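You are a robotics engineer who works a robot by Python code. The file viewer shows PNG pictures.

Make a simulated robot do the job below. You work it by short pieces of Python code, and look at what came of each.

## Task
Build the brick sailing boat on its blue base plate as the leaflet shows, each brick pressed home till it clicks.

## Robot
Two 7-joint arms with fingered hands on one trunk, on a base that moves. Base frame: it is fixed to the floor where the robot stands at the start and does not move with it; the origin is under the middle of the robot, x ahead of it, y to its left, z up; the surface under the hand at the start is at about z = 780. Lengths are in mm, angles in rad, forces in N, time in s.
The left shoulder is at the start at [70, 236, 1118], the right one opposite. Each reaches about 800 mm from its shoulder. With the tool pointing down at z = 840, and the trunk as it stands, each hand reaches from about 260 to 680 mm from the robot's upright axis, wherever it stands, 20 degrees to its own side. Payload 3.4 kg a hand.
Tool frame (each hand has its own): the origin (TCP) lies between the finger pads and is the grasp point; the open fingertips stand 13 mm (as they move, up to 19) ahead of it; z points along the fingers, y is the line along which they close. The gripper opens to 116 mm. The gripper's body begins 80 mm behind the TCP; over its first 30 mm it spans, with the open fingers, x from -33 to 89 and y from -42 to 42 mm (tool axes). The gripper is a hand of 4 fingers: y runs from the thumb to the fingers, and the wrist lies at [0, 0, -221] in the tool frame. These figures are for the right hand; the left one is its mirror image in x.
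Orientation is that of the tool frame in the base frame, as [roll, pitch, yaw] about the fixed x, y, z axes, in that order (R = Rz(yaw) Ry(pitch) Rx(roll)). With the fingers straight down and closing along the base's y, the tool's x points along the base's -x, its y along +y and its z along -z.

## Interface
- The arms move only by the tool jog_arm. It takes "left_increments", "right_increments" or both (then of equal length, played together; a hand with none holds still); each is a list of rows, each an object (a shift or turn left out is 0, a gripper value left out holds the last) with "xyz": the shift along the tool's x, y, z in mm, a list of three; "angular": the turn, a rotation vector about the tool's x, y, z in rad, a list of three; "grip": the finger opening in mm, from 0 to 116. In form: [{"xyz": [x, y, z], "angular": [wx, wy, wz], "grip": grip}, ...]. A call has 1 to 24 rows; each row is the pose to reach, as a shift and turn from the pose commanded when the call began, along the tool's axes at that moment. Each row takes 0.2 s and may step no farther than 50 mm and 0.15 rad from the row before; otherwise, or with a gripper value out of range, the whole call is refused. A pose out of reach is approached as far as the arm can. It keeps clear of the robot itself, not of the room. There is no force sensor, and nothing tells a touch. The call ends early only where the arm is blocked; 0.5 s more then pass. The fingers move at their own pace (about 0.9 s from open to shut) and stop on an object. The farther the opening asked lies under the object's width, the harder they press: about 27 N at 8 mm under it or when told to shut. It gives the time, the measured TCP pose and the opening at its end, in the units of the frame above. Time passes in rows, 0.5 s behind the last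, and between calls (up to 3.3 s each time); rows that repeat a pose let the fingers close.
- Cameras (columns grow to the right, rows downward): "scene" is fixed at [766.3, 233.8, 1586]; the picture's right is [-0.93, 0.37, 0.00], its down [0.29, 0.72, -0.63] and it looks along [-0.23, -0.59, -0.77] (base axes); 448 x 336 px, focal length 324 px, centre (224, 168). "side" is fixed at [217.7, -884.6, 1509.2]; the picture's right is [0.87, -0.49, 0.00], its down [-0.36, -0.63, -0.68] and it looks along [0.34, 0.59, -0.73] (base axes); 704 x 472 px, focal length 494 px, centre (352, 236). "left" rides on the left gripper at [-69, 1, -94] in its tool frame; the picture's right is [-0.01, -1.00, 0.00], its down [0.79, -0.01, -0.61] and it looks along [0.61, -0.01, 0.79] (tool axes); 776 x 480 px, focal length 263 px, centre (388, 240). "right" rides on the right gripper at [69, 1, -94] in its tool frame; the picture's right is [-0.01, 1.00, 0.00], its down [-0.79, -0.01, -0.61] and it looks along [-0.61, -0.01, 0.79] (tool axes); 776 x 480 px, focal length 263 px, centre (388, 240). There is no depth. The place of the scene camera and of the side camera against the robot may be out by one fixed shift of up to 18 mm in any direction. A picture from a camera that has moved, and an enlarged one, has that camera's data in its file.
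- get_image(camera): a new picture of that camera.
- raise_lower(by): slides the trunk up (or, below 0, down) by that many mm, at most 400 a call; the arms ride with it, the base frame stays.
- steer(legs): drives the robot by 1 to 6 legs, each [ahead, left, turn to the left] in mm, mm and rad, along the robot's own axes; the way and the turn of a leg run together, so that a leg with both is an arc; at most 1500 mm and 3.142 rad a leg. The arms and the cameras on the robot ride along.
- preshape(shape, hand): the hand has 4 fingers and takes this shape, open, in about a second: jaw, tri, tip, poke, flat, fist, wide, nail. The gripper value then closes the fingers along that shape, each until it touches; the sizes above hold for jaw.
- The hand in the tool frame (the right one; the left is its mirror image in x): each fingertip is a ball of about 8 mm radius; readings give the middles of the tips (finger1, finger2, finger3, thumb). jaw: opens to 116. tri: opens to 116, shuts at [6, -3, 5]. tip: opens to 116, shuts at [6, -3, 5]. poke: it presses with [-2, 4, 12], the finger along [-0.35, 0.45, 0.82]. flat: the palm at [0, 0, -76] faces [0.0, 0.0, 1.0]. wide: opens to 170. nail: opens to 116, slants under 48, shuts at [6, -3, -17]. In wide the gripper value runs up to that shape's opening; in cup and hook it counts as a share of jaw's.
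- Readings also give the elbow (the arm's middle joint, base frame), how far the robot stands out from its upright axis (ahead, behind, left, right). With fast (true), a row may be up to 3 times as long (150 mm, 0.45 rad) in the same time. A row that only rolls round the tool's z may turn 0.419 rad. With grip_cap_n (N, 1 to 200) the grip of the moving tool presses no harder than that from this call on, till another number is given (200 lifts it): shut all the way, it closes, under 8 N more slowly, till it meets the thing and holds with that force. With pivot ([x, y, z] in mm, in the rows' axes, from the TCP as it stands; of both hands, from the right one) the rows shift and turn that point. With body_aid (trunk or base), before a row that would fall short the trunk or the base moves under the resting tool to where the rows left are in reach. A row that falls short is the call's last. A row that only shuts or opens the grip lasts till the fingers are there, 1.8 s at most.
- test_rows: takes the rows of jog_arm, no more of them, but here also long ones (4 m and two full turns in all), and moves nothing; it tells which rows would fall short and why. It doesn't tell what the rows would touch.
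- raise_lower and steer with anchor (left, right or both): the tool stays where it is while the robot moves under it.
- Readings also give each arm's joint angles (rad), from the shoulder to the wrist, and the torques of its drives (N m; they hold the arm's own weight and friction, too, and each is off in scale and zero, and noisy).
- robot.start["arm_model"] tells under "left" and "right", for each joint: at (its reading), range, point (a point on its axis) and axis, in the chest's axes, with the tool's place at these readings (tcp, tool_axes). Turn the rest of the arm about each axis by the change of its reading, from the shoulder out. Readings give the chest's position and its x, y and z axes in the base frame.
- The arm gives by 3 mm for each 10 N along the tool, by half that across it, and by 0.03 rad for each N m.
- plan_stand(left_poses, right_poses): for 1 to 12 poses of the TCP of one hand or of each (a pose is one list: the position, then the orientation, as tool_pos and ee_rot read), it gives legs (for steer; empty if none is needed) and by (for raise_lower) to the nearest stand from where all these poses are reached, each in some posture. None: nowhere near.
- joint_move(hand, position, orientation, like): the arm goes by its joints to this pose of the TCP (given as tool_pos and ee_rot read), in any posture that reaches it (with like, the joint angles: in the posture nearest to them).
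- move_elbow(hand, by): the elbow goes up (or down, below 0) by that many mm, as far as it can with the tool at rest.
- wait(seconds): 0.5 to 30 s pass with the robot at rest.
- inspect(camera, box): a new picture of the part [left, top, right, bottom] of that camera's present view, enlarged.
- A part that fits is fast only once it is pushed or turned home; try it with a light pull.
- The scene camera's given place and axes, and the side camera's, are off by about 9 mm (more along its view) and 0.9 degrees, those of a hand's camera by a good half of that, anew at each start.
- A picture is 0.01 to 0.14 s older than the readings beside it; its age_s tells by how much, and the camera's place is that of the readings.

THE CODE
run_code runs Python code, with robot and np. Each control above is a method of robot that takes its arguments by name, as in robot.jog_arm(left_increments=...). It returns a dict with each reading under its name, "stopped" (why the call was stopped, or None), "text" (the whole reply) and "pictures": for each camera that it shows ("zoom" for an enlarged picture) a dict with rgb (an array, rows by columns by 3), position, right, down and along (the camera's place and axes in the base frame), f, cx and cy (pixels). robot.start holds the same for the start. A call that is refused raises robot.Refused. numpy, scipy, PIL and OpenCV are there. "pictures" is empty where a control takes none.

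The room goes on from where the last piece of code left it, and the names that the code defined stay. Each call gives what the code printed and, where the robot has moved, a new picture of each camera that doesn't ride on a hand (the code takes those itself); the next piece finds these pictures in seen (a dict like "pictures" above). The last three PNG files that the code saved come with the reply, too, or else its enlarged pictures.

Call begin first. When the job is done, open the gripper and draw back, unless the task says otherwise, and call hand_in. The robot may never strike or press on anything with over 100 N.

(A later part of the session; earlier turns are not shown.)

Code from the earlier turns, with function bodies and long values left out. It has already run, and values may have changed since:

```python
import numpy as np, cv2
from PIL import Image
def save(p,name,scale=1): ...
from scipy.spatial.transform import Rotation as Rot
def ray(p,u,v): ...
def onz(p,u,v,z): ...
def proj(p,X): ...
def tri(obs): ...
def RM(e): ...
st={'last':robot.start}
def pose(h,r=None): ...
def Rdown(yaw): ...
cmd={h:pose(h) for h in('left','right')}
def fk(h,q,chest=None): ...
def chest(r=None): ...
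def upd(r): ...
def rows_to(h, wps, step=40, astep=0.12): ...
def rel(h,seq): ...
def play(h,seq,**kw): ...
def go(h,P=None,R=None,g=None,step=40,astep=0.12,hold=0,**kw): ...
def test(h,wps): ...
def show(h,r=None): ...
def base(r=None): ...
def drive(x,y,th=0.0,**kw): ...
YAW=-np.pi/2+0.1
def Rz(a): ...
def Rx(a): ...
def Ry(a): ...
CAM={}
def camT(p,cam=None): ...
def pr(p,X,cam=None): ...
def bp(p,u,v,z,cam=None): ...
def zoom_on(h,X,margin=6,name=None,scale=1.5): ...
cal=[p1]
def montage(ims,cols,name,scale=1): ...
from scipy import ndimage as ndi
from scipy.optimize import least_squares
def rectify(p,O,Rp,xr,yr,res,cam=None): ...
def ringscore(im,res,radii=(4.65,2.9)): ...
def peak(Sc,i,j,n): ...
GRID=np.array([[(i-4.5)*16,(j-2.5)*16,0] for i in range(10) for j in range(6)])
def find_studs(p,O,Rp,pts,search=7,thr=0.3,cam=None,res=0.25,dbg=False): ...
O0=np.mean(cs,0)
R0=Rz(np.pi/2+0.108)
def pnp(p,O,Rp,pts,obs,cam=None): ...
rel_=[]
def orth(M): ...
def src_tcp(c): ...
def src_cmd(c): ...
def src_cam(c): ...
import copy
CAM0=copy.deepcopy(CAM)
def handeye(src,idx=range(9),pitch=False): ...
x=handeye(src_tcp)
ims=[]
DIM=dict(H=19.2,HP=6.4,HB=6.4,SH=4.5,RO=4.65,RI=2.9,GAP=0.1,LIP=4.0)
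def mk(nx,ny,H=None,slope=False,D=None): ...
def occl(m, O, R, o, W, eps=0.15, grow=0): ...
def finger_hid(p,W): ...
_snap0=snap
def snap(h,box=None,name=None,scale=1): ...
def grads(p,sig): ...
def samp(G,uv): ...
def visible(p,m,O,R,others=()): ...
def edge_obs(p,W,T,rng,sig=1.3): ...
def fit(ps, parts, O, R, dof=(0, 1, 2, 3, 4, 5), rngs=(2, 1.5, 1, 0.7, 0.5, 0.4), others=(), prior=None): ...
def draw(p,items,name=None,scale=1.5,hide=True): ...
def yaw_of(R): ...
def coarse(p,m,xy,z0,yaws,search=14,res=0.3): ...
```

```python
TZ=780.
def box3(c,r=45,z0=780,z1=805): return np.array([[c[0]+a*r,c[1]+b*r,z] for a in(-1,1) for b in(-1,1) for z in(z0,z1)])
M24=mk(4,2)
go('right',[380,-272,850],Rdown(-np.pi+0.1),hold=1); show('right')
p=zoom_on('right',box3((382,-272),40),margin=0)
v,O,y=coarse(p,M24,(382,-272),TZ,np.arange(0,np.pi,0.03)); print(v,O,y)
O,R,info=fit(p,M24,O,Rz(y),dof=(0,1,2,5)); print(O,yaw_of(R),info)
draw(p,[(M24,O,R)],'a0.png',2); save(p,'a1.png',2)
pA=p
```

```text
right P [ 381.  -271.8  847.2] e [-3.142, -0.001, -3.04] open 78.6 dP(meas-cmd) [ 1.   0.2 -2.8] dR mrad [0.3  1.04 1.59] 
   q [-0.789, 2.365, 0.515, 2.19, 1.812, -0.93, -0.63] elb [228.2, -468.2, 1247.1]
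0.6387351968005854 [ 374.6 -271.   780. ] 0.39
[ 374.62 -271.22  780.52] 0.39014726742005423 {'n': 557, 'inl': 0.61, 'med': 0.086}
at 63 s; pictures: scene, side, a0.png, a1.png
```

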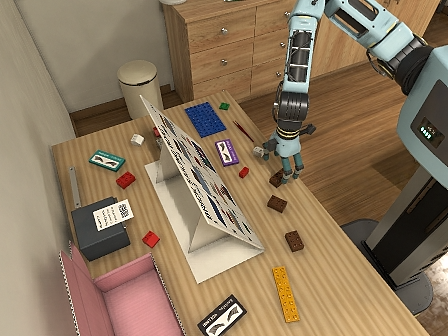

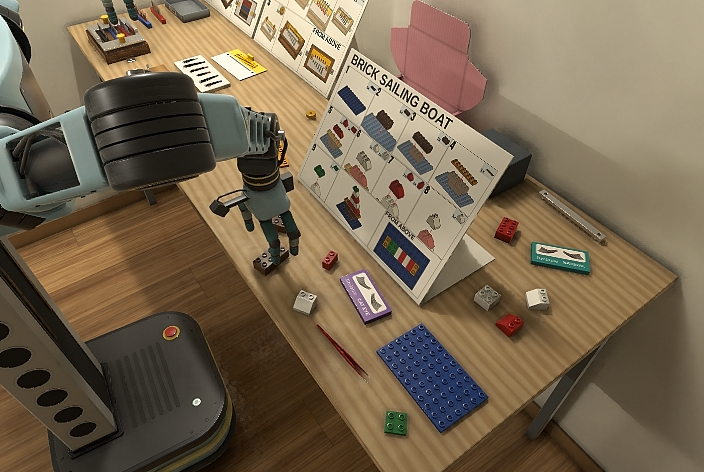

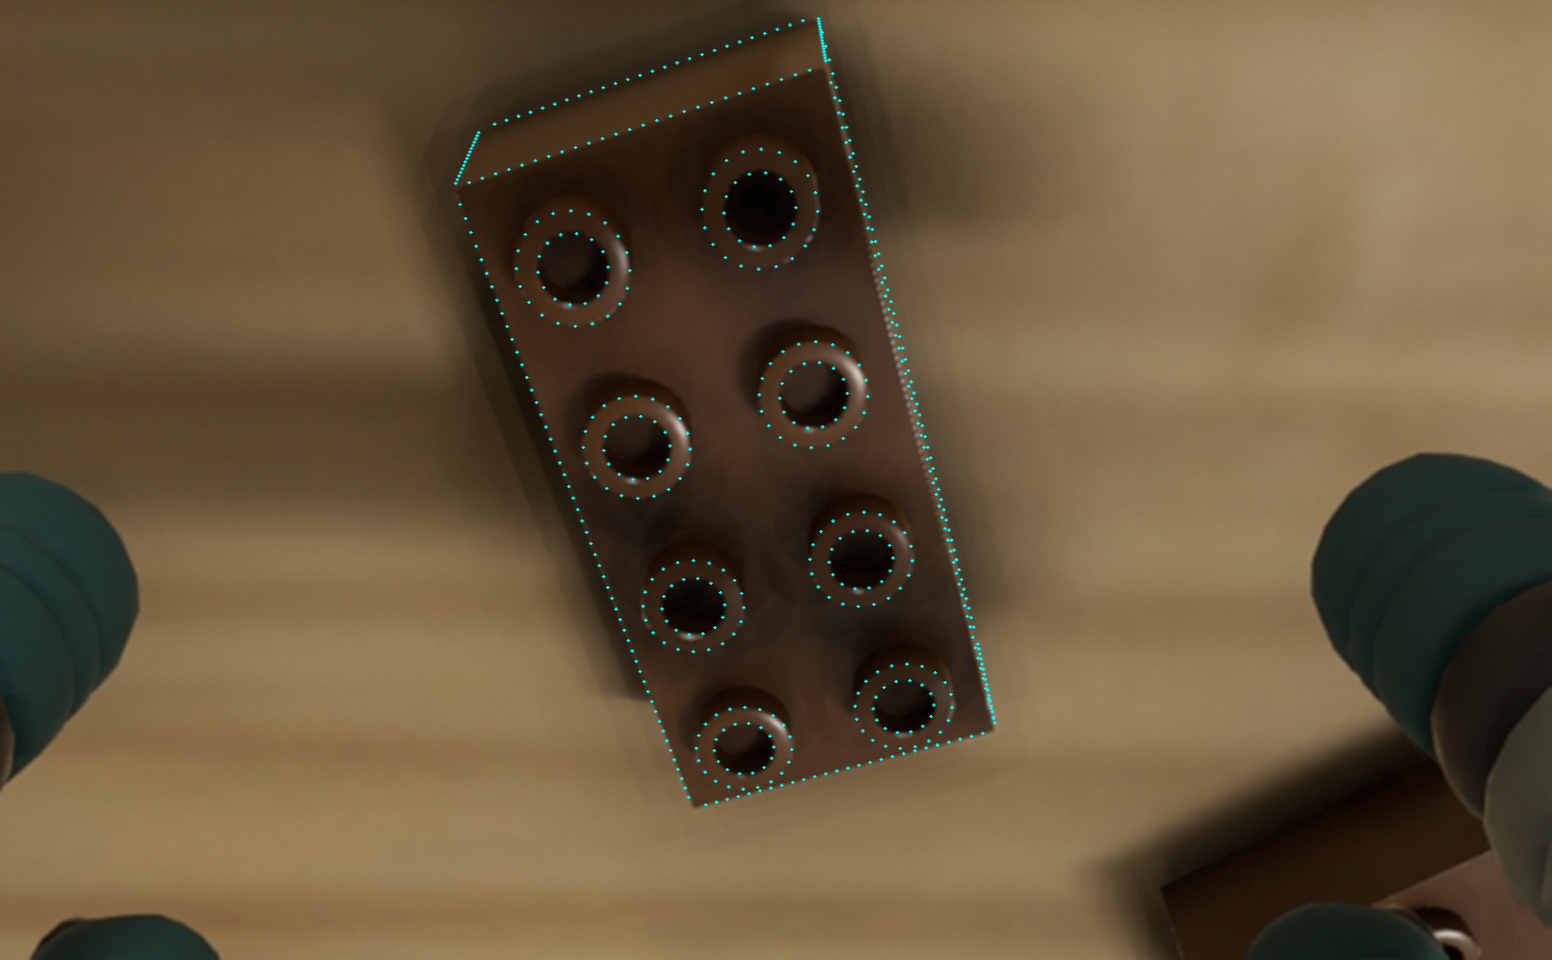

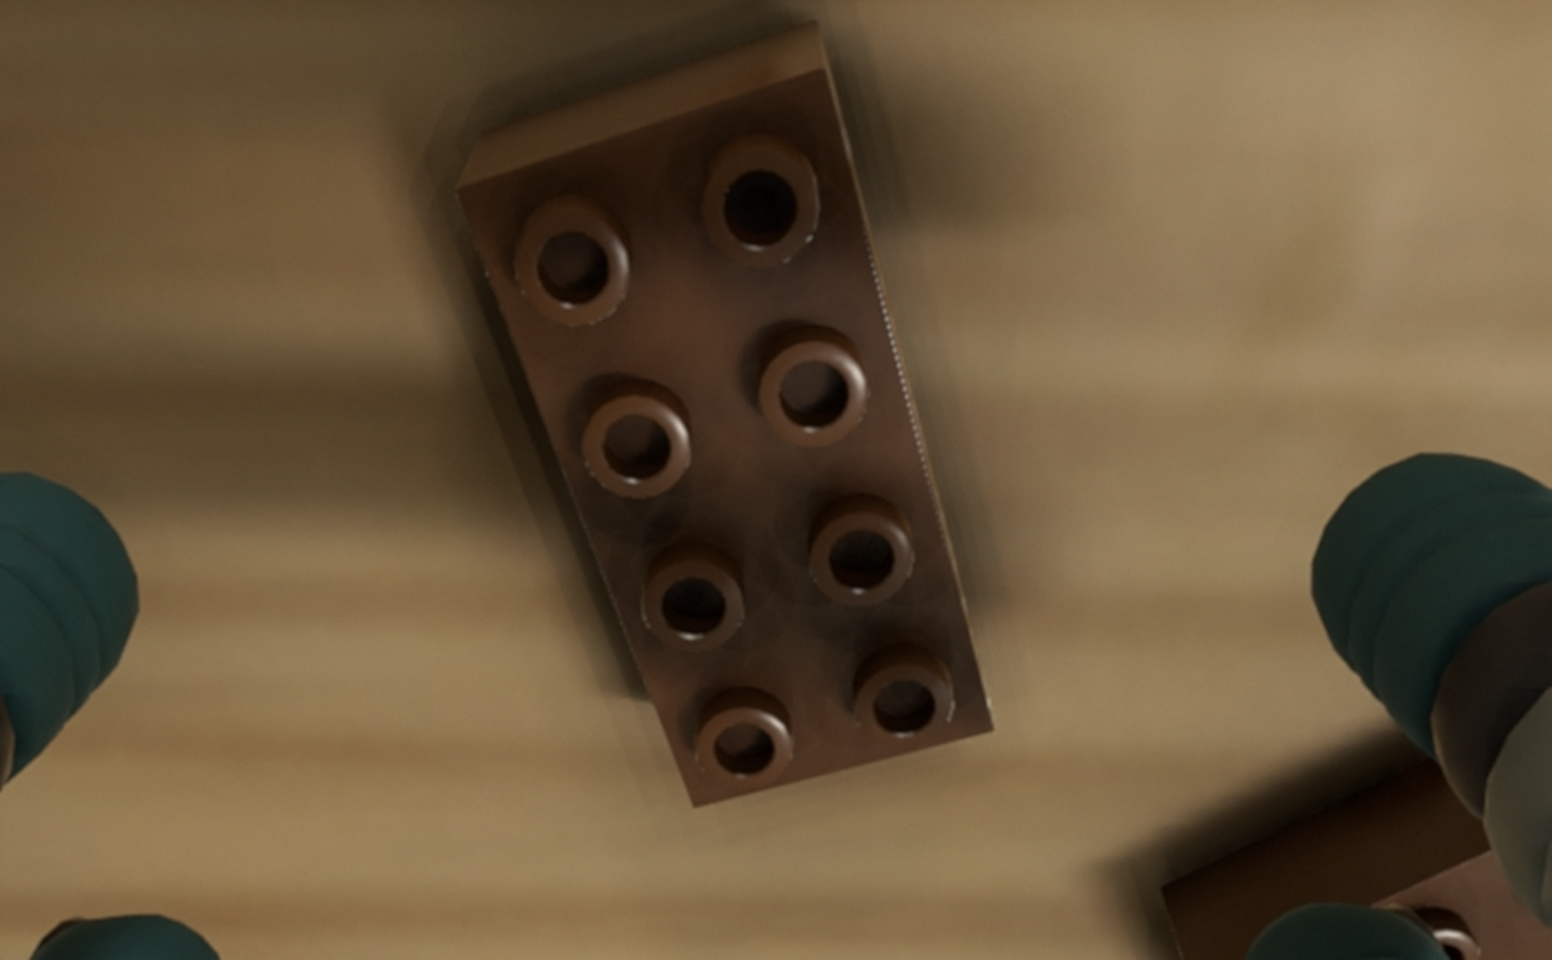

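```python
OB,RB=O,R
views=[pA]
for yw,d in((-np.pi+1.2,25),(-np.pi+0.39,20)):
    Rt=Rdown(yw); go('right',OB*[1,1,0]+[0,0,835]+Rt[:,0]*d,Rt,hold=1)
    views.append(zoom_on('right',OB+np.array([[a,b,c] for a in(-36,36) for b in(-20,20) for c in(0,25)])@RB.T,margin=4))
fits=[]
for p in views:
    O,R,info=fit(p,M24,OB,RB); print(O,Rot.from_matrix(R@RB.T).as_rotvec()*1000,info); fits.append((O,R))
def dimfit(views,fits,mkf,keys,D,iters=3):
    D=dict(D); fits=list(fits)
    for it in range(iters):
        m=mkf(D); J=[]
        for k in keys:
            D2=dict(D); D2[k]+=1e-4; J.append((mkf(D2)['X']-m['X'])/1e-4)
        J=np.array(J); data=[]
        for p,(O,R) in zip(views,fits):
            v=visible(p,m,O,R); data.append((p,v)+edge_obs(p,O+m['X'][v]@R.T,m['T'][v]@R.T,[0.9,0.6,0.4,0.4,.4][it]))
        def res(x):
            X=m['X']+np.tensordot(x[:len(keys)],J,1); out=[]
            for i,(p,v,q,n,w,sc) in enumerate(data):
                y=x[len(keys)+6*i:][:6]; O,R=fits[i]
                out.append(((pr(p,O+y[:3]+X[v]@(Rot.from_rotvec(y[3:]/30).as_matrix()@R).T)-q)*n).sum(1)/sc*w)
            return np.concatenate(out)
        s=least_squares(res,np.zeros(len(keys)+6*len(views)),loss='cauchy',f_scale=0.08)
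        for i,k in enumerate(keys): D[k]+=s.x[i]
        for i in range(len(views)):
            y=s.x[len(keys)+6*i:][:6]; fits[i]=(fits[i][0]+y[:3],Rot.from_rotvec(y[3:]/30).as_matrix()@fits[i][1])
        print({k:round(D[k],2) for k in keys},np.median(abs(res(s.x))).round(3))
    return D,fits
D,fits=dimfit(views,fits,lambda D:mk(4,2,D=D),['H','SH','GAP','RO','RI'],DIM,4)
for O,R in fits: print(O,Rot.from_matrix(R@RB.T).as_rotvec()*1000)
m=mk(4,2,D=D)
for i in(1,2): draw(views[i],[(m,*fits[i])],f'a{i}.png',1.6)
```

```text
[ 375.89 -271.52  779.05] [-13.18 -29.88   0.47] {'n': 557, 'inl': 0.64, 'med': 0.086}
[ 376.8  -270.73  777.45] [-102.92  -72.49  -29.96] {'n': 547, 'inl': 0.37, 'med': 0.132}
[ 375.67 -271.19  779.63] [ -1.79 -10.67  -0.9 ] {'n': 482, 'inl': 0.77, 'med': 0.07}
{'H': np.float64(19.3), 'SH': np.float64(4.3), 'GAP': np.float64(0.23), 'RO': np.float64(4.64), 'RI': np.float64(2.92)} 0.088
{'H': np.float64(19.13), 'SH': np.float64(4.31), 'GAP': np.float64(0.24), 'RO': np.float64(4.65), 'RI': np.float64(2.92)} 0.072
{'H': np.float64(18.97), 'SH': np.float64(4.33), 'GAP': np.float64(0.25), 'RO': np.float64(4.65), 'RI': np.float64(2.92)} 0.061
{'H': np.float64(18.88), 'SH': np.float64(4.33), 'GAP': np.float64(0.25), 'RO': np.float64(4.65), 'RI': np.float64(2.92)} 0.055
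[ 375.39 -271.51  780.34] [-12.93 -23.92   0.23]
[ 376.74 -271.53  778.2 ] [-133.47  -82.32  -15.17]
[ 374.95 -271.45  781.02] [-4.5  -3.99 -0.81]
at 67 s; pictures: scene, side, a1.png, a2.png
```

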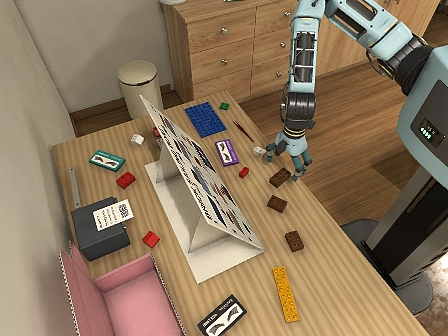

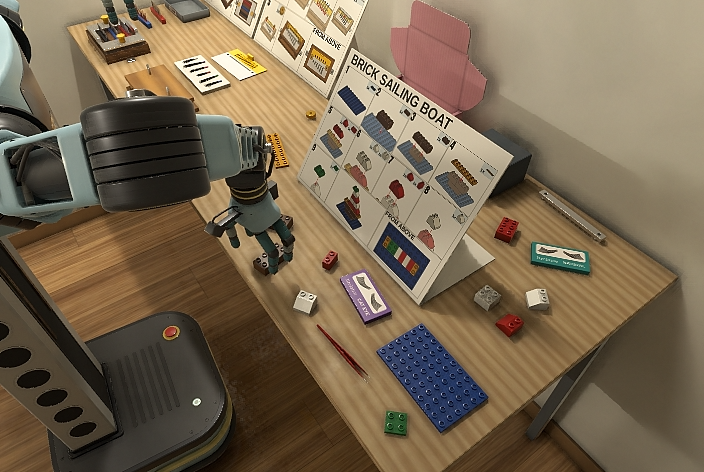

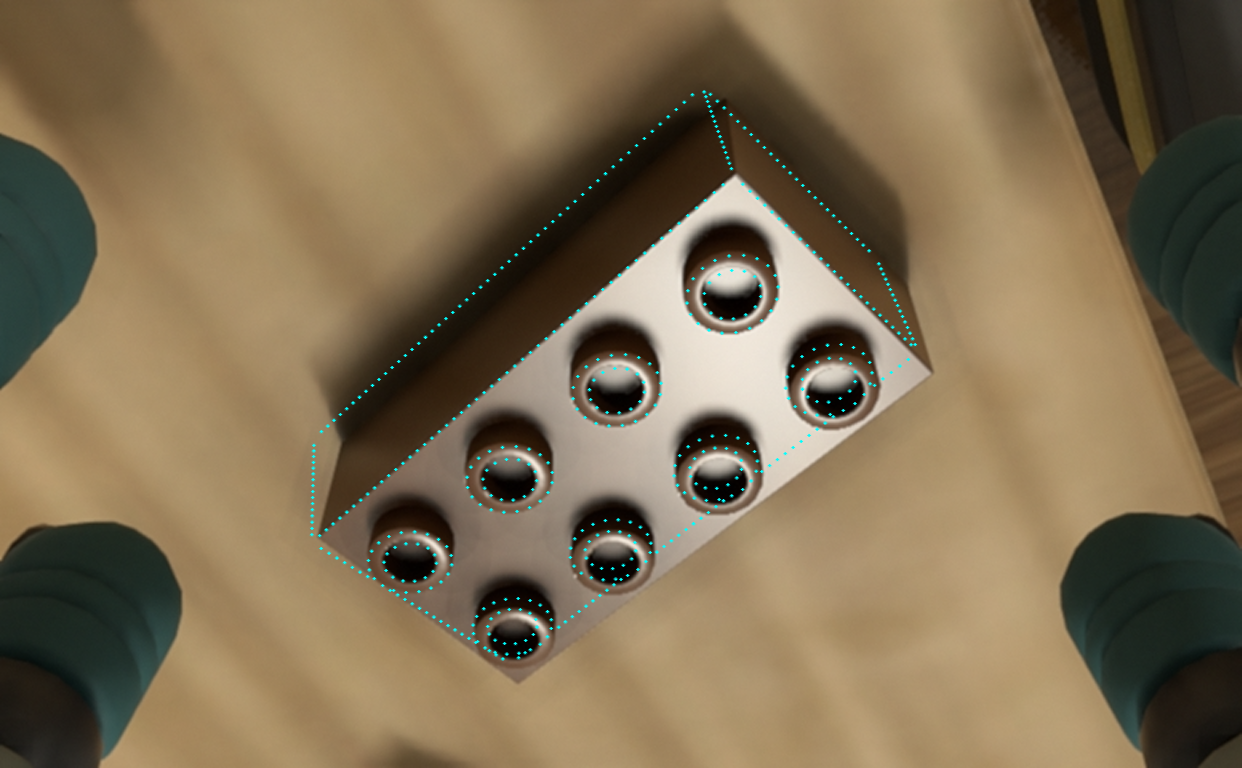

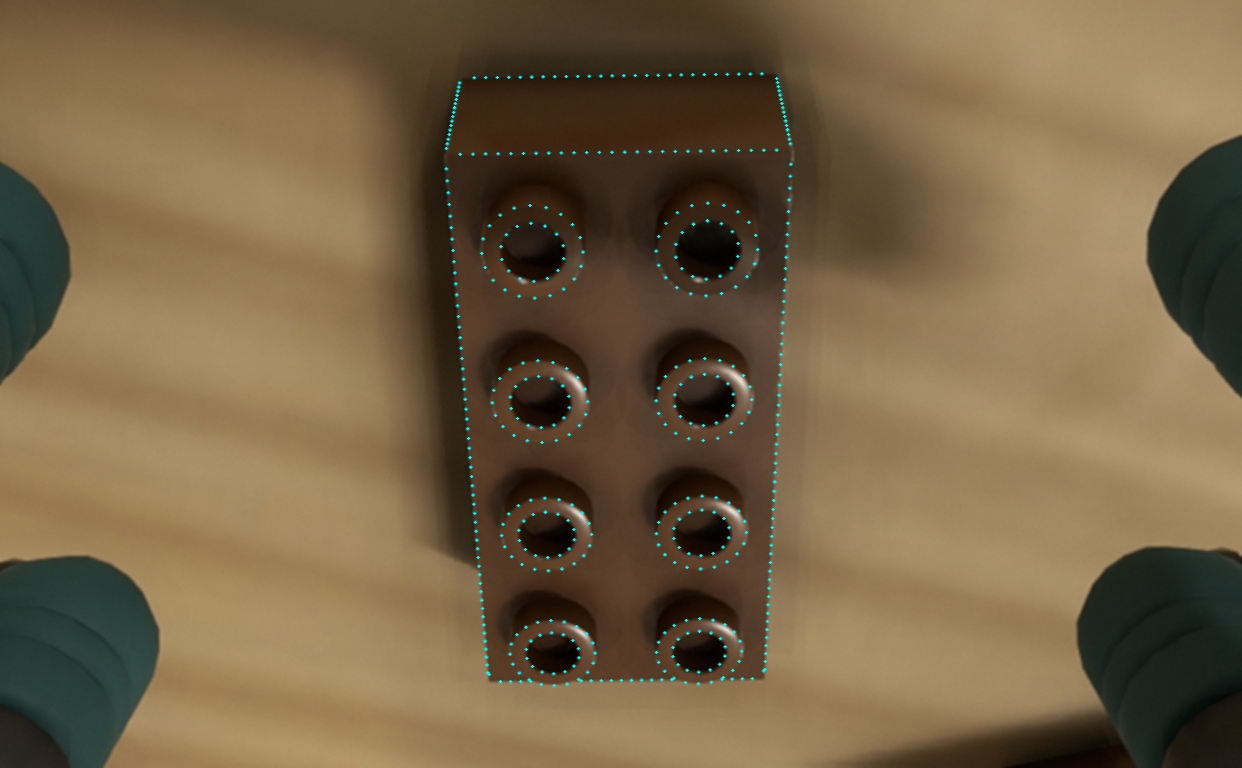

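```python
def prep(p,parts,O,R,others=()):
    Xs=[];Ts=[]
    for i,(m,o,r) in enumerate(parts):
        oth=list(others)+[(m2,O+R@o2,R@r2) for j,(m2,o2,r2) in enumerate(parts) if j!=i]
        v=visible(p,m,O+R@o,R@r,oth); Xs.append(o+m['X'][v]@r.T); Ts.append(m['T'][v]@r.T)
    return np.vstack(Xs),np.vstack(Ts)
def escore(p,X,T,Os,R,sig=1.8):
    W=X@R.T; uv0=pr(p,W+Os[0]); t=pr(p,W+Os[0]+0.1*T@R.T)-uv0; t/=np.linalg.norm(t,axis=1)[:,None]+1e-9
    g=samp(grads(p,sig),pr(p,W[None]+Os[:,None]))
    gn=np.linalg.norm(-g[...,:3]*t[None,:,1:2]+g[...,3:]*t[None,:,0:1],axis=-1); gt=np.linalg.norm(g[...,:3]*t[None,:,0:1]+g[...,3:]*t[None,:,1:2],axis=-1)
    v=np.clip(gn-gt,0,None); return (v/(v+0.06)).mean(1)
def aslist(parts): return [(parts,np.zeros(3),np.eye(3))] if isinstance(parts,dict) else parts
def search(p,parts,O,R,r=4,step=0.4,rots=None,others=(),dzs=(0,),pivot=None):
    parts=aslist(parts); X,T=prep(p,parts,O,R,others)
    if len(X)>500: k=np.linspace(0,len(X)-1,500).astype(int); X,T=X[k],T[k]
    a=np.arange(-r,r+1e-6,step); G=np.array([[0,0,0]]+[[x,y,z] for x in a for y in a for z in dzs]); best=(-1,)
    pivot=np.zeros(3) if pivot is None else np.array(pivot,float)
    for dR in (rots or [np.eye(3)]):
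        R2=R@dR; O2=O+R@pivot-R2@pivot; s=escore(p,X,T,O2+G,R2); k=s.argmax()
        if s[k]>best[0]: best=(s[k],O2+G[k],R2)
    return best[1],best[2],round(float(best[0]),3)
DIM.update(GAP=0.2,SH=4.4); M24=mk(4,2)
fits=[]
for p in views:
    O,R,s=search(p,M24,OB,RB); print(O,s)
    O,R,info=fit(p,M24,O,R,dof=(0,1,2,5),rngs=(0.8,0.6,0.4,0.4)); print(O,yaw_of(R),info)
    O,R,info=fit(p,M24,O,R,rngs=(0.6,0.4,0.4)); print(O,Rot.from_matrix(R@RB.T).as_rotvec()*1000,info); fits.append((O,R))
D,fits=dimfit(views,fits,lambda D:mk(4,2,D=D),['H','SH','GAP','RO','RI'],DIM,5)
for O,R in fits: print(O,Rot.from_matrix(R@RB.T).as_rotvec()*1000)
m=mk(4,2,D=D); draw(views[1],[(m,*fits[1])],f'a1.png',1.6)
```

```text
[ 374.62 -271.22  780.52] 0.645
[ 374.5  -271.23  780.88] 0.38997783684163845 {'n': 557, 'inl': 0.64, 'med': 0.086}
[ 374.56 -271.24  780.82] [-0.56 -1.54 -0.31] {'n': 557, 'inl': 0.62, 'med': 0.089}
[ 374.22 -269.62  780.52] 0.715
[ 374.52 -268.96  779.63] 0.3881487678521496 {'n': 555, 'inl': 0.7, 'med': 0.089}
[ 374.9  -268.25  778.89] [11.32 -9.48 -7.3 ] {'n': 557, 'inl': 0.74, 'med': 0.067}
[ 375.02 -271.22  780.52] 0.692
[ 375.09 -271.29  780.36] 0.3905679140133106 {'n': 481, 'inl': 0.77, 'med': 0.077}
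[ 375.31 -271.31  780.2 ] [-2.85 -7.67 -0.63] {'n': 482, 'inl': 0.8, 'med': 0.067}
{'H': np.float64(18.51), 'SH': np.float64(4.1), 'GAP': np.float64(0.37), 'RO': np.float64(4.62), 'RI': np.float64(2.91)} 0.228
{'H': np.float64(18.46), 'SH': np.float64(4.11), 'GAP': np.float64(0.37), 'RO': np.float64(4.62), 'RI': np.float64(2.91)} 0.055
{'H': np.float64(18.57), 'SH': np.float64(4.1), 'GAP': np.float64(0.37), 'RO': np.float64(4.62), 'RI': np.float64(2.91)} 0.051
{'H': np.float64(18.67), 'SH': np.float64(4.09), 'GAP': np.float64(0.37), 'RO': np.float64(4.62), 'RI': np.float64(2.91)} 0.05
{'H': np.float64(18.68), 'SH': np.float64(4.09), 'GAP': np.float64(0.38), 'RO': np.float64(4.62), 'RI': np.float64(2.91)} 0.047
[ 374.31 -271.74  782.26] [-21.4  -3.4  -1.4]
[ 374.28 -269.58  781.26] [-0.48  2.73 -0.78]
[ 374.31 -271.69  782.25] [-6.76  2.45 -0.69]
at 67 s; pictures: a1.png
```

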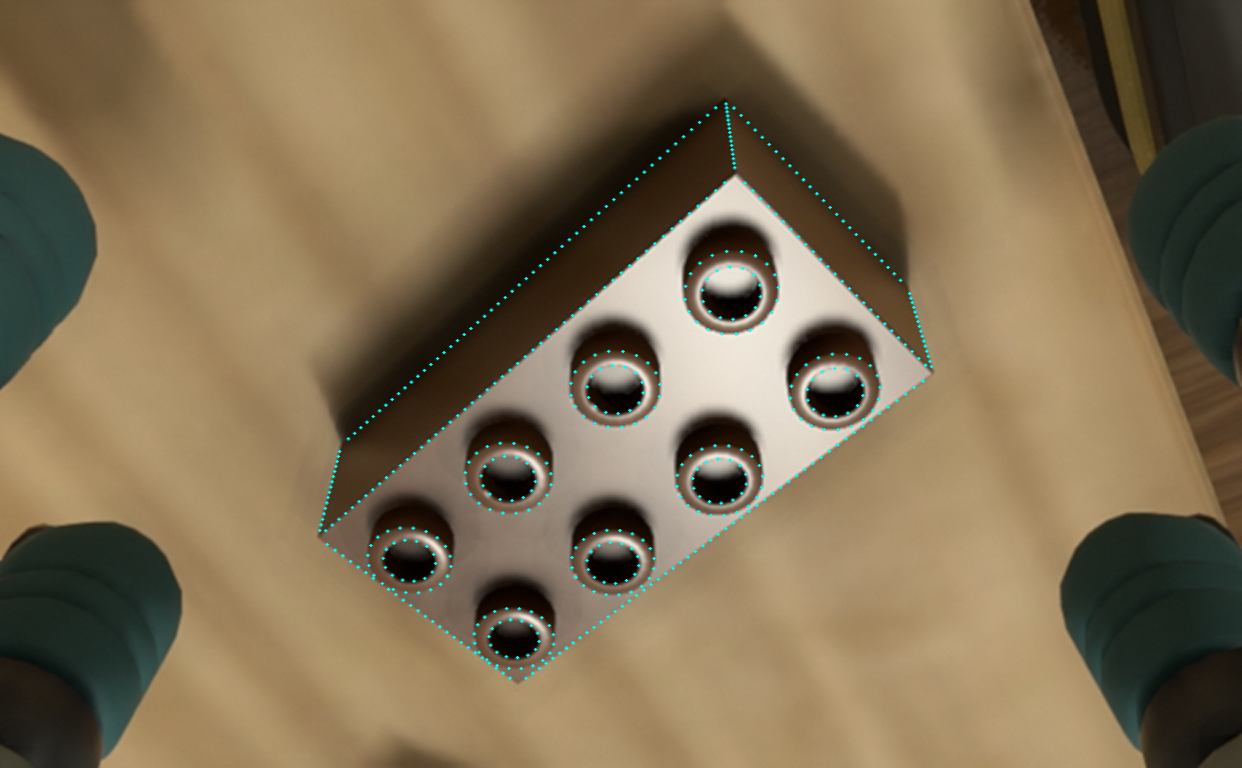

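```python
def grads(p,sig):
    key='G%.1f'%sig
    if key not in p:
        a=p['rgb'].astype(np.float32); g=cv2.GaussianBlur(a,(0,0),sig); mean=cv2.GaussianBlur(a.mean(2),(0,0),14)[...,None]+14
        p[key]=np.dstack([cv2.Sobel(g,cv2.CV_32F,1,0)/8/mean,cv2.Sobel(g,cv2.CV_32F,0,1)/8/mean])*sig
    return p[key]
D,fits=dimfit(views,fits,lambda D:mk(4,2,D=D),['H','SH','GAP','RO','RI'],D,5)
for O,R in fits: print(O,Rot.from_matrix(R@RB.T).as_rotvec()*1000)
for p in views: print(src_cam(p)[0]-p['P'])
DIM.update(SH=4.2,GAP=0.2,RO=4.62,RI=2.9)
for HB in(4.8,6.4,8,9.6):
    MP=mk(10,6,H=HB); sc=[]
    for i in(1,3,6,8):
        c=cal[i]; oc,Rc=camT(c); o,Rr=rel_[i]; Rw=Rc@Rr; Ow=oc+Rc@o-Rw[:,2]*(HB+4.2)
        X,T=prep(c,aslist(MP),Ow,Rw); k=X[:,2]<0.1
        sc.append(escore(c,X[k],T[k],Ow[None],Rw,1.3)[0])
    print(HB,np.round(sc,2))
c=cal[9]; Ow=np.array([520,-608,781]); MP=mk(10,6,H=6.4)
o=find_studs(c,Ow+[0,0,10.6],R0,GRID); print(len(o),np.median(o[:,4:],0))
Ow=Ow+R0[:,:2]@np.median(o[:,4:],0); Ow,Rw,info=fit(c,MP,Ow,R0,rngs=(1,.7,.5,.4)); print(Ow,yaw_of(Rw),info); draw(c,[(MP,Ow,Rw)],'a0.png',2)
```

```text
{'H': np.float64(18.35), 'SH': np.float64(4.16), 'GAP': np.float64(0.36), 'RO': np.float64(4.61), 'RI': np.float64(2.95)} 0.11
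{'H': np.float64(18.36), 'SH': np.float64(4.16), 'GAP': np.float64(0.36), 'RO': np.float64(4.61), 'RI': np.float64(2.95)} 0.054
{'H': np.float64(18.38), 'SH': np.float64(4.15), 'GAP': np.float64(0.35), 'RO': np.float64(4.61), 'RI': np.float64(2.95)} 0.048
{'H': np.float64(18.39), 'SH': np.float64(4.15), 'GAP': np.float64(0.35), 'RO': np.float64(4.61), 'RI': np.float64(2.95)} 0.049
{'H': np.float64(18.39), 'SH': np.float64(4.15), 'GAP': np.float64(0.35), 'RO': np.float64(4.61), 'RI': np.float64(2.95)} 0.05
[ 374.98 -271.52  781.6 ] [-13.33 -16.76   0.24]
[ 374.48 -269.29  781.1 ] [-0.08 -2.42 -2.7 ]
[ 374.24 -271.73  782.61] [-8.41  3.12 -1.01]
[-0.13  0.67  0.26]
[-0.31 -1.34 -0.61]
[-0.93 -0.22  0.08]
4.8 [0.57 0.63 0.61 0.56]
6.4 [0.5  0.71 0.72 0.49]
8 [0.33 0.65 0.76 0.33]
9.6 [0.36 0.55 0.73 0.44]
48 [0.81 5.25]
[ 514.61 -607.75  781.22] 1.6542565427107276 {'n': 2160, 'inl': 0.43, 'med': 0.122}
at 67 s; pictures: a0.png
```

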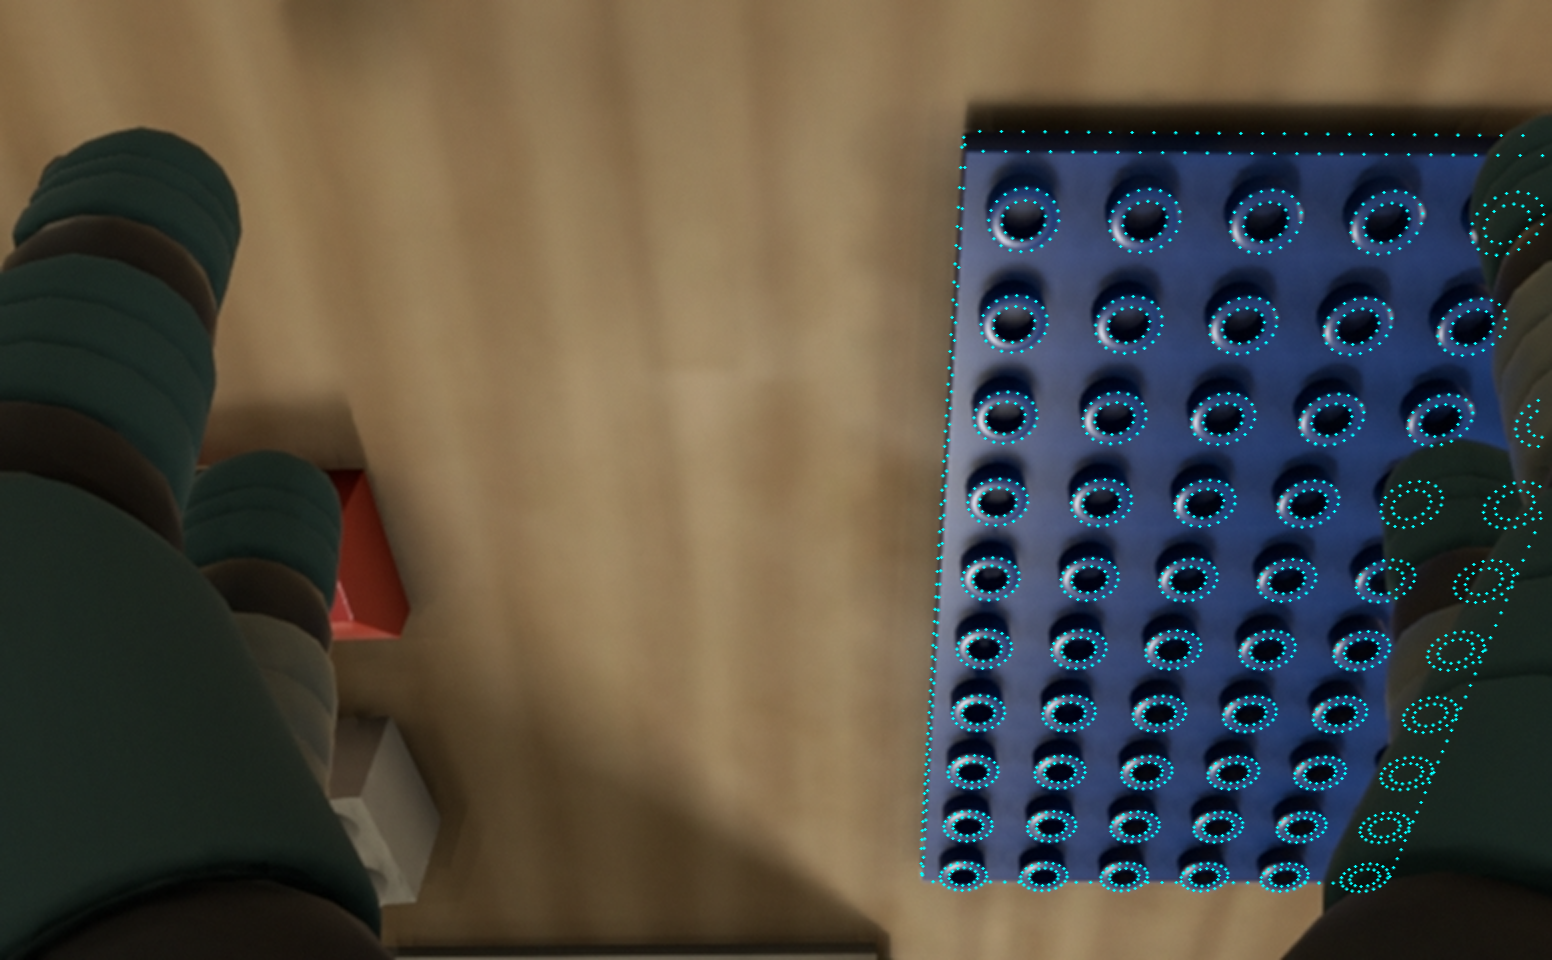

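```python
DIM.update(GAP=0.3,SH=4.15,RO=4.62,RI=2.93); TZ=781.
_mk=mk
def mk(nx,ny,H=None,slope=False,D=None):
    m=_mk(nx,ny,H,slope,D); k=m['X'][:,2]<0.01; m['X'][k,2]=0.4; return m
M24=mk(4,2); MP=mk(10,6,H=6.4); M23=mk(3,2); M22=mk(2,2); M12=mk(1,2); MS=mk(2,2,slope=True); M28=mk(8,2,H=6.4); MG=mk(2,2,H=6.4)
def settle(t=0.5): return upd(robot.wait(seconds=t))
def goc(h,P,R,g=None,tol=0.8,n=2,**kw):
    # go, then trim the offset between the measured and wanted pose
    P=np.array(P,float); off=st.setdefault('off_'+h,np.zeros(3))
    r=go(h,P-off,R,g,hold=1,**kw)
    for i in range(n):
        if r.get('stopped'): break
        e=P-pose(h)[0]
        if np.linalg.norm(e)<tol: break
        r=go(h,cmd[h][0]+0.8*e,R,hold=1)
    st['off_'+h]=np.clip(pose(h)[0]-cmd[h][0],-4,4)
    return r
Ob=np.array([374.8,-271.2,TZ]); yb=0.39
Rt=Rdown(yb-np.pi)
goc('right',Ob+[0,0,45],Rt,g=56); show('right'); print(st['last']['right_fingertips'])
p=zoom_on('right',box3(Ob,40),margin=0)
O,R,s=search(p,M24,Ob,Rz(yb)); O,R,info=fit(p,M24,O,R,dof=(0,1,2,5),rngs=(.8,.6,.4)); print(O,yaw_of(R),info,'in tool',p['R'].T@(O-p['P']))
r=go('right',cmd['right'][0]+[O[0]-p['P'][0],O[1]-p['P'][1],O[2]+19-p['P'][2]],step=12,hold=1); show('right')
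p=snap('right',[258,160,518,320],'a0.png',1.5)
```

```text
right P [ 375.7 -270.   825.5] e [-3.141, -0.001, -2.754] open 55.6 dP(meas-cmd) [0.66 1.36 0.3 ] dR mrad [-0.93  0.7  -2.41] 
   q [-0.866, 2.353, 0.522, 2.196, 1.721, -0.904, -0.864] elb [237.5, -471.3, 1234.7]
[[18.9, 35.8, 5.0], [-18.3, 36.1, 5.1], [-18.9, -35.7, 5.3], [19.7, -36.6, 3.9]]
[ 374.46 -269.86  781.43] 0.3883623010154335 {'n': 484, 'inl': 0.65, 'med': 0.093} in tool [ 1.05  0.62 44.08]
right P [ 374.7 -269.7  800.8] e [-3.141, -0.001, -2.754] open 55.6 dP(meas-cmd) [0.9  1.52 0.67] dR mrad [-0.93  0.7  -2.41] 
   q [-0.937, 2.389, 0.508, 2.175, 1.66, -0.845, -0.819] elb [254.2, -465.1, 1219.5]
at 71 s; pictures: scene, side, a0.png
```

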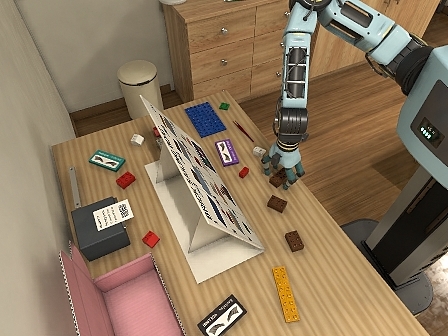

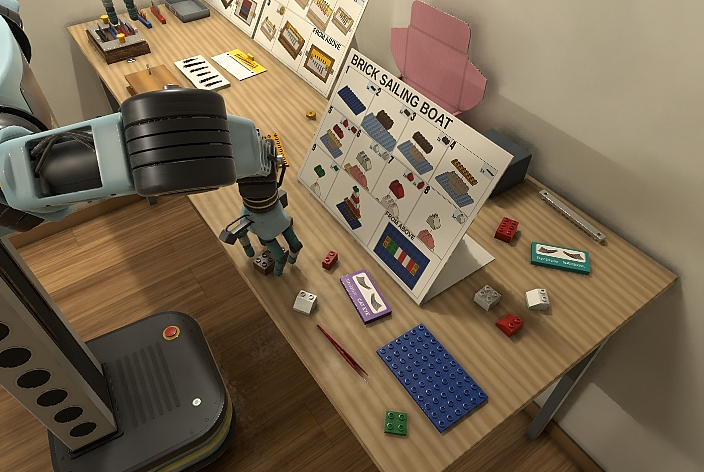

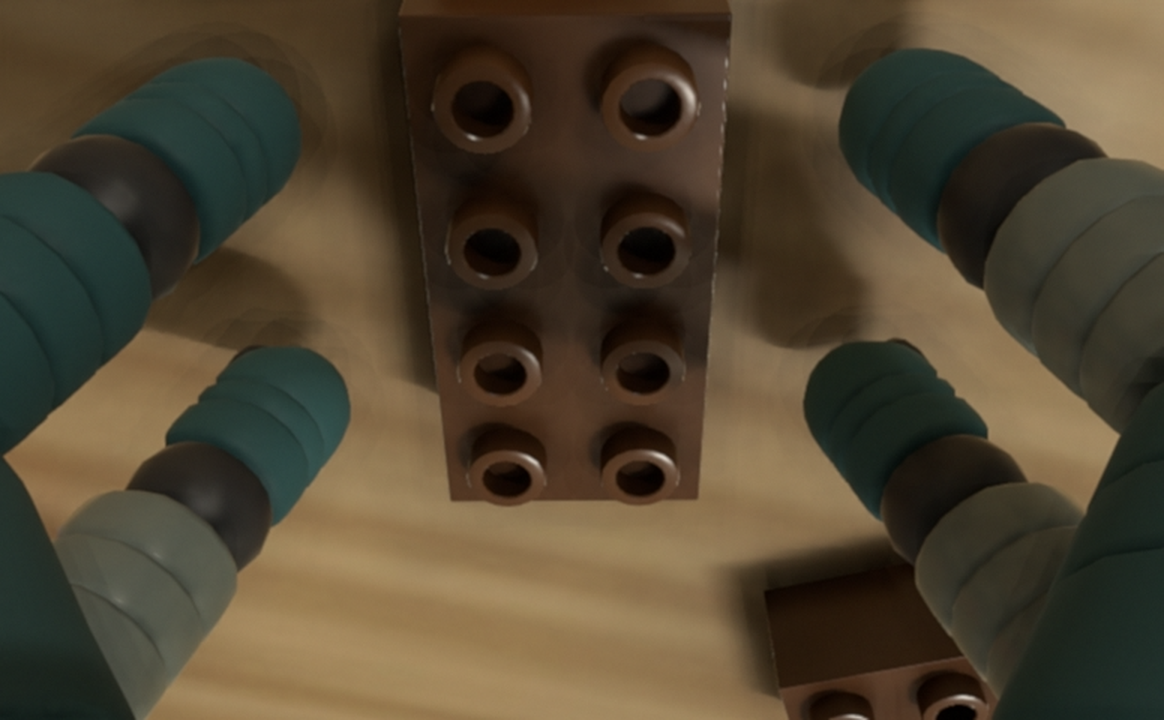

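```python
def tips(h='right'): print('   tips',st['last'][h+'_fingertips'],'open',st['last'][h+'_opening'])
r=go('right',g=38); tips()
r=go('right',g=23,hold=2); tips(); show('right')
r=go('right',cmd['right'][0]+[0,0,40],step=10,hold=1); tips()
def bbox(m,O,R,e=3): return O+np.array([[a*(m['a']+e),b*(m['b']+e),c] for a in(-1,1) for b in(-1,1) for c in(0,m['H']+5)])@R.T
def inhand(m,o,r,h='right',name='a0.png',rs=3,wide=True,others=()):
    P,Rt=pose(h); O=P+Rt@o; R=Rt@r
    p=zoom_on(h,bbox(m,O,R),margin=3)
    if wide:
        O,R,s=search(p,m,O,R,r=rs,step=0.5,dzs=(-2,0,2),rots=[Ry(a)@Rz(b) for a in(-.05,0,.05) for b in(-.03,0,.03)],pivot=[0,0,14],others=others)
        O,R,info=fit(p,m,O,R,rngs=(1,.8,.6,.5,.4,.4),others=others)
    else: O,R,info=fit(p,m,O,R,rngs=(.7,.5,.4,.4),others=others)
    o2,r2=Rt.T@(O-P),Rt.T@R
    print('in hand',o2,'tilt/yaw mrad',1000*Rot.from_matrix(RH0.T@r2).as_rotvec(),info)
    if name: draw(p,[(m,O,R)],name,1.6)
    return o2,r2,p
RH0=np.diag([-1.,1,-1])   # brick x points away from the camera, z up
oh,rh,p=inhand(M24,np.array([0,0,19.3]),RH0)
```

```text
tips [[19.0, 28.9, 5.0], [-18.9, 28.1, 5.5], [-19.0, -29.3, 5.5], [18.9, -27.8, 4.9]] open 39.7
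   tips [[18.3, 22.1, 3.6], [-18.7, 21.0, 4.7], [-18.8, -19.7, 4.0], [19.8, -20.3, 4.3]] open 27.8
right P [ 374.4 -269.6  800.7] e [-3.141, -0.001, -2.754] open 27.8 dP(meas-cmd) [0.6  1.62 0.57] dR mrad [-0.93  0.7  -2.41] 
   q [-0.937, 2.388, 0.508, 2.175, 1.658, -0.845, -0.819] elb [254.2, -465.1, 1219.5]
   tips [[18.3, 22.1, 3.6], [-18.7, 21.0, 4.7], [-18.8, -19.7, 4.0], [19.8, -20.3, 4.3]] open 27.8
in hand [ 0.07  0.08 18.26] tilt/yaw mrad [-19.13   4.55 -17.77] {'n': 443, 'inl': 0.87, 'med': 0.058}
at 75 s; pictures: scene, side, a0.png
```

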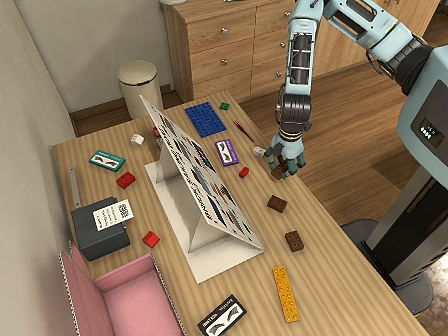

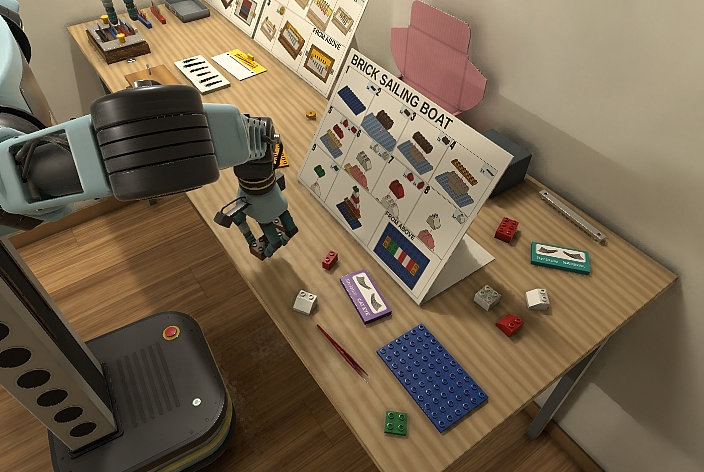

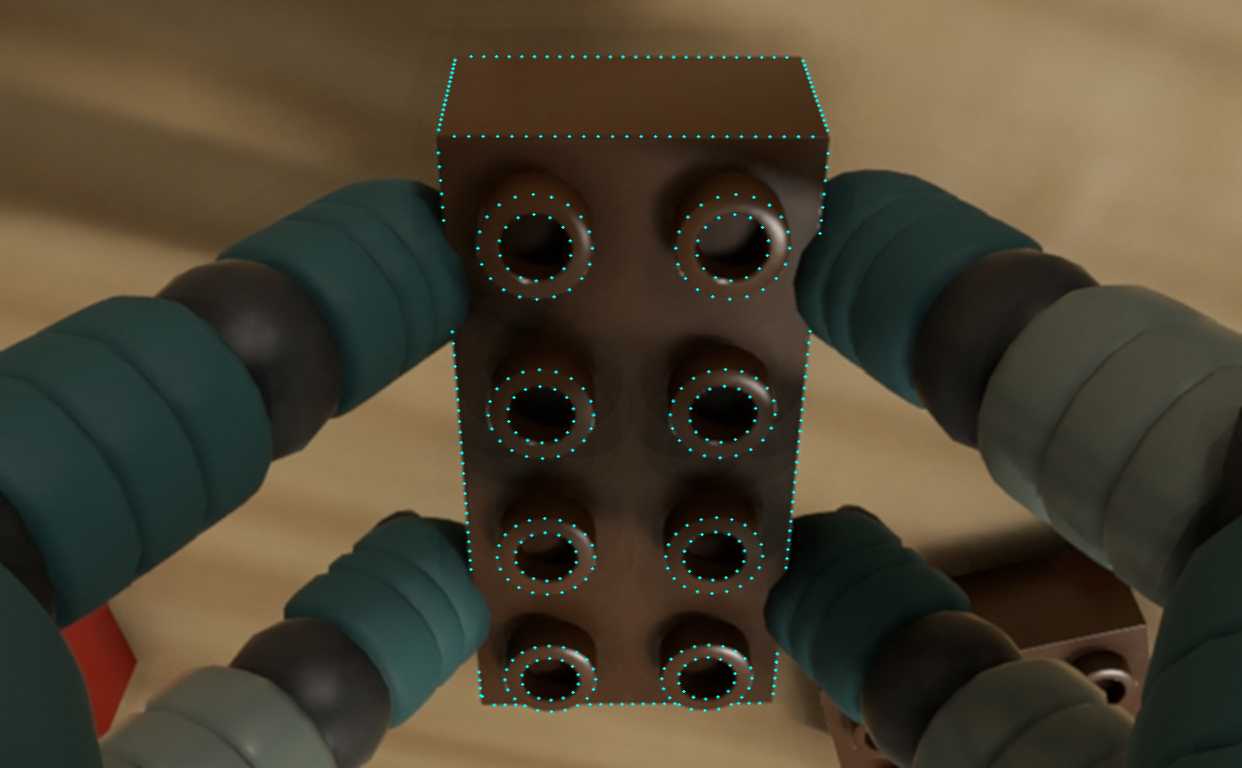

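```python
go('right',[375,-285,900],Rdown(-np.pi+0.39))
drive(40,-385)
PL=dict(O=np.array([514.6,-607.7,781.2]),R=Rz(1.654))
built=[]   # (model, offset in plate frame, rot)
def parts(): return [(MP,np.zeros(3),np.eye(3))]+built
def tool_for(oh,rh,off,dz):
    Rt=PL['R']@rh.T; return PL['O']+PL['R']@(np.array(off,float)+[0,0,dz])-Rt@oh,Rt
P,Rt=tool_for(oh,rh,[0,0,6.4],70)
test('right',[(P,Rt),(P-[0,0,75],Rt)])
goc('right',P,Rt); show('right')
def studs_plate(p,O,R,held=(),search_=3):
    pts=GRID+[0,0,6.4+DIM['SH']]; W=O+pts@R.T; o,_=camT(p); ok=np.ones(60,bool)
    for d in([4,0,0],[-4,0,0],[0,4,0],[0,-4,0]):
        W2=W+R@np.array(d,float); ok&=~finger_hid(p,W2)
        for m,O2,R2 in list(held)+[(m,O+R@o2,R@r2) for m,o2,r2 in built]: ok&=~occl(m,O2,R2,o,W2,eps=-0.5)
    pts=pts[ok]; return pts,find_studs(p,O,R,pts,search=search_,thr=0.42)
def look_plate(held=None,h='right',name='a1.png',big=False,flat=False):
    P,Rt=pose(h); O,R=PL['O'],PL['R']
    p=zoom_on(h,bbox(MP,O,R,0),margin=10 if big else 2)
    oth=[(held[0],P+Rt@held[1],Rt@held[2])] if held else []
    pts,o=studs_plate(p,O,R,oth,7 if big else 3); O=O+R[:,:2]@np.median(o[:,4:],0)
    pts,o=studs_plate(p,O,R,oth,2); O,R,e=pnp(p,O,R,pts,o)
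    pts,o=studs_plate(p,O,R,oth,0.8); O,R,e=pnp(p,O,R,pts,o)
    O2,R2,info=fit(p,MP,O,R,rngs=(.6,.5,.4),others=oth+[(m,O+R@a,R@b) for m,a,b in built])
    print('plate',O2,'yaw %.4f'%yaw_of(R2),'tilt',R2[:2,2]*1000,'studs',len(o),'res %.3f'%np.median(abs(e)),'ring-edge diff',R.T@(O2-O),info)
    PL.update(O=O2,R=R2)
    if name: draw(p,[(m,O2+R2@a,R2@b) for m,a,b in parts()]+oth,name,1.8)
    return p
p=look_plate((M24,oh,rh),big=True)
```

```text
base [  47.9 -382.6    0. ]
every row is in reach
right fingertips at the last pose, as now bent (base frame): [[496.0, -630.0, 798.0], [493.0, -592.0, 798.0], [534.0, -588.0, 797.0], [538.0, -626.0, 797.0]]
right P [ 515.8 -608.8  876. ] e [3.126, 0.002, -1.467] open 28.2 dP(meas-cmd) [ 0.9  -2.12  0.75] dR mrad [-2.35 -3.76  2.85] 
   q [-0.995, 2.384, 0.778, 1.81, 1.925, -1.147, -2.436] elb [307.0, -796.0, 1219.0]
plate [ 516.25 -608.36  781.11] yaw 1.6546 tilt [2.43 5.02] studs 22 res 0.020 ring-edge diff [-0.09 -0.03  0.03] {'n': 1240, 'inl': 0.52, 'med': 0.09}
at 82 s; pictures: scene, side, a1.png
```

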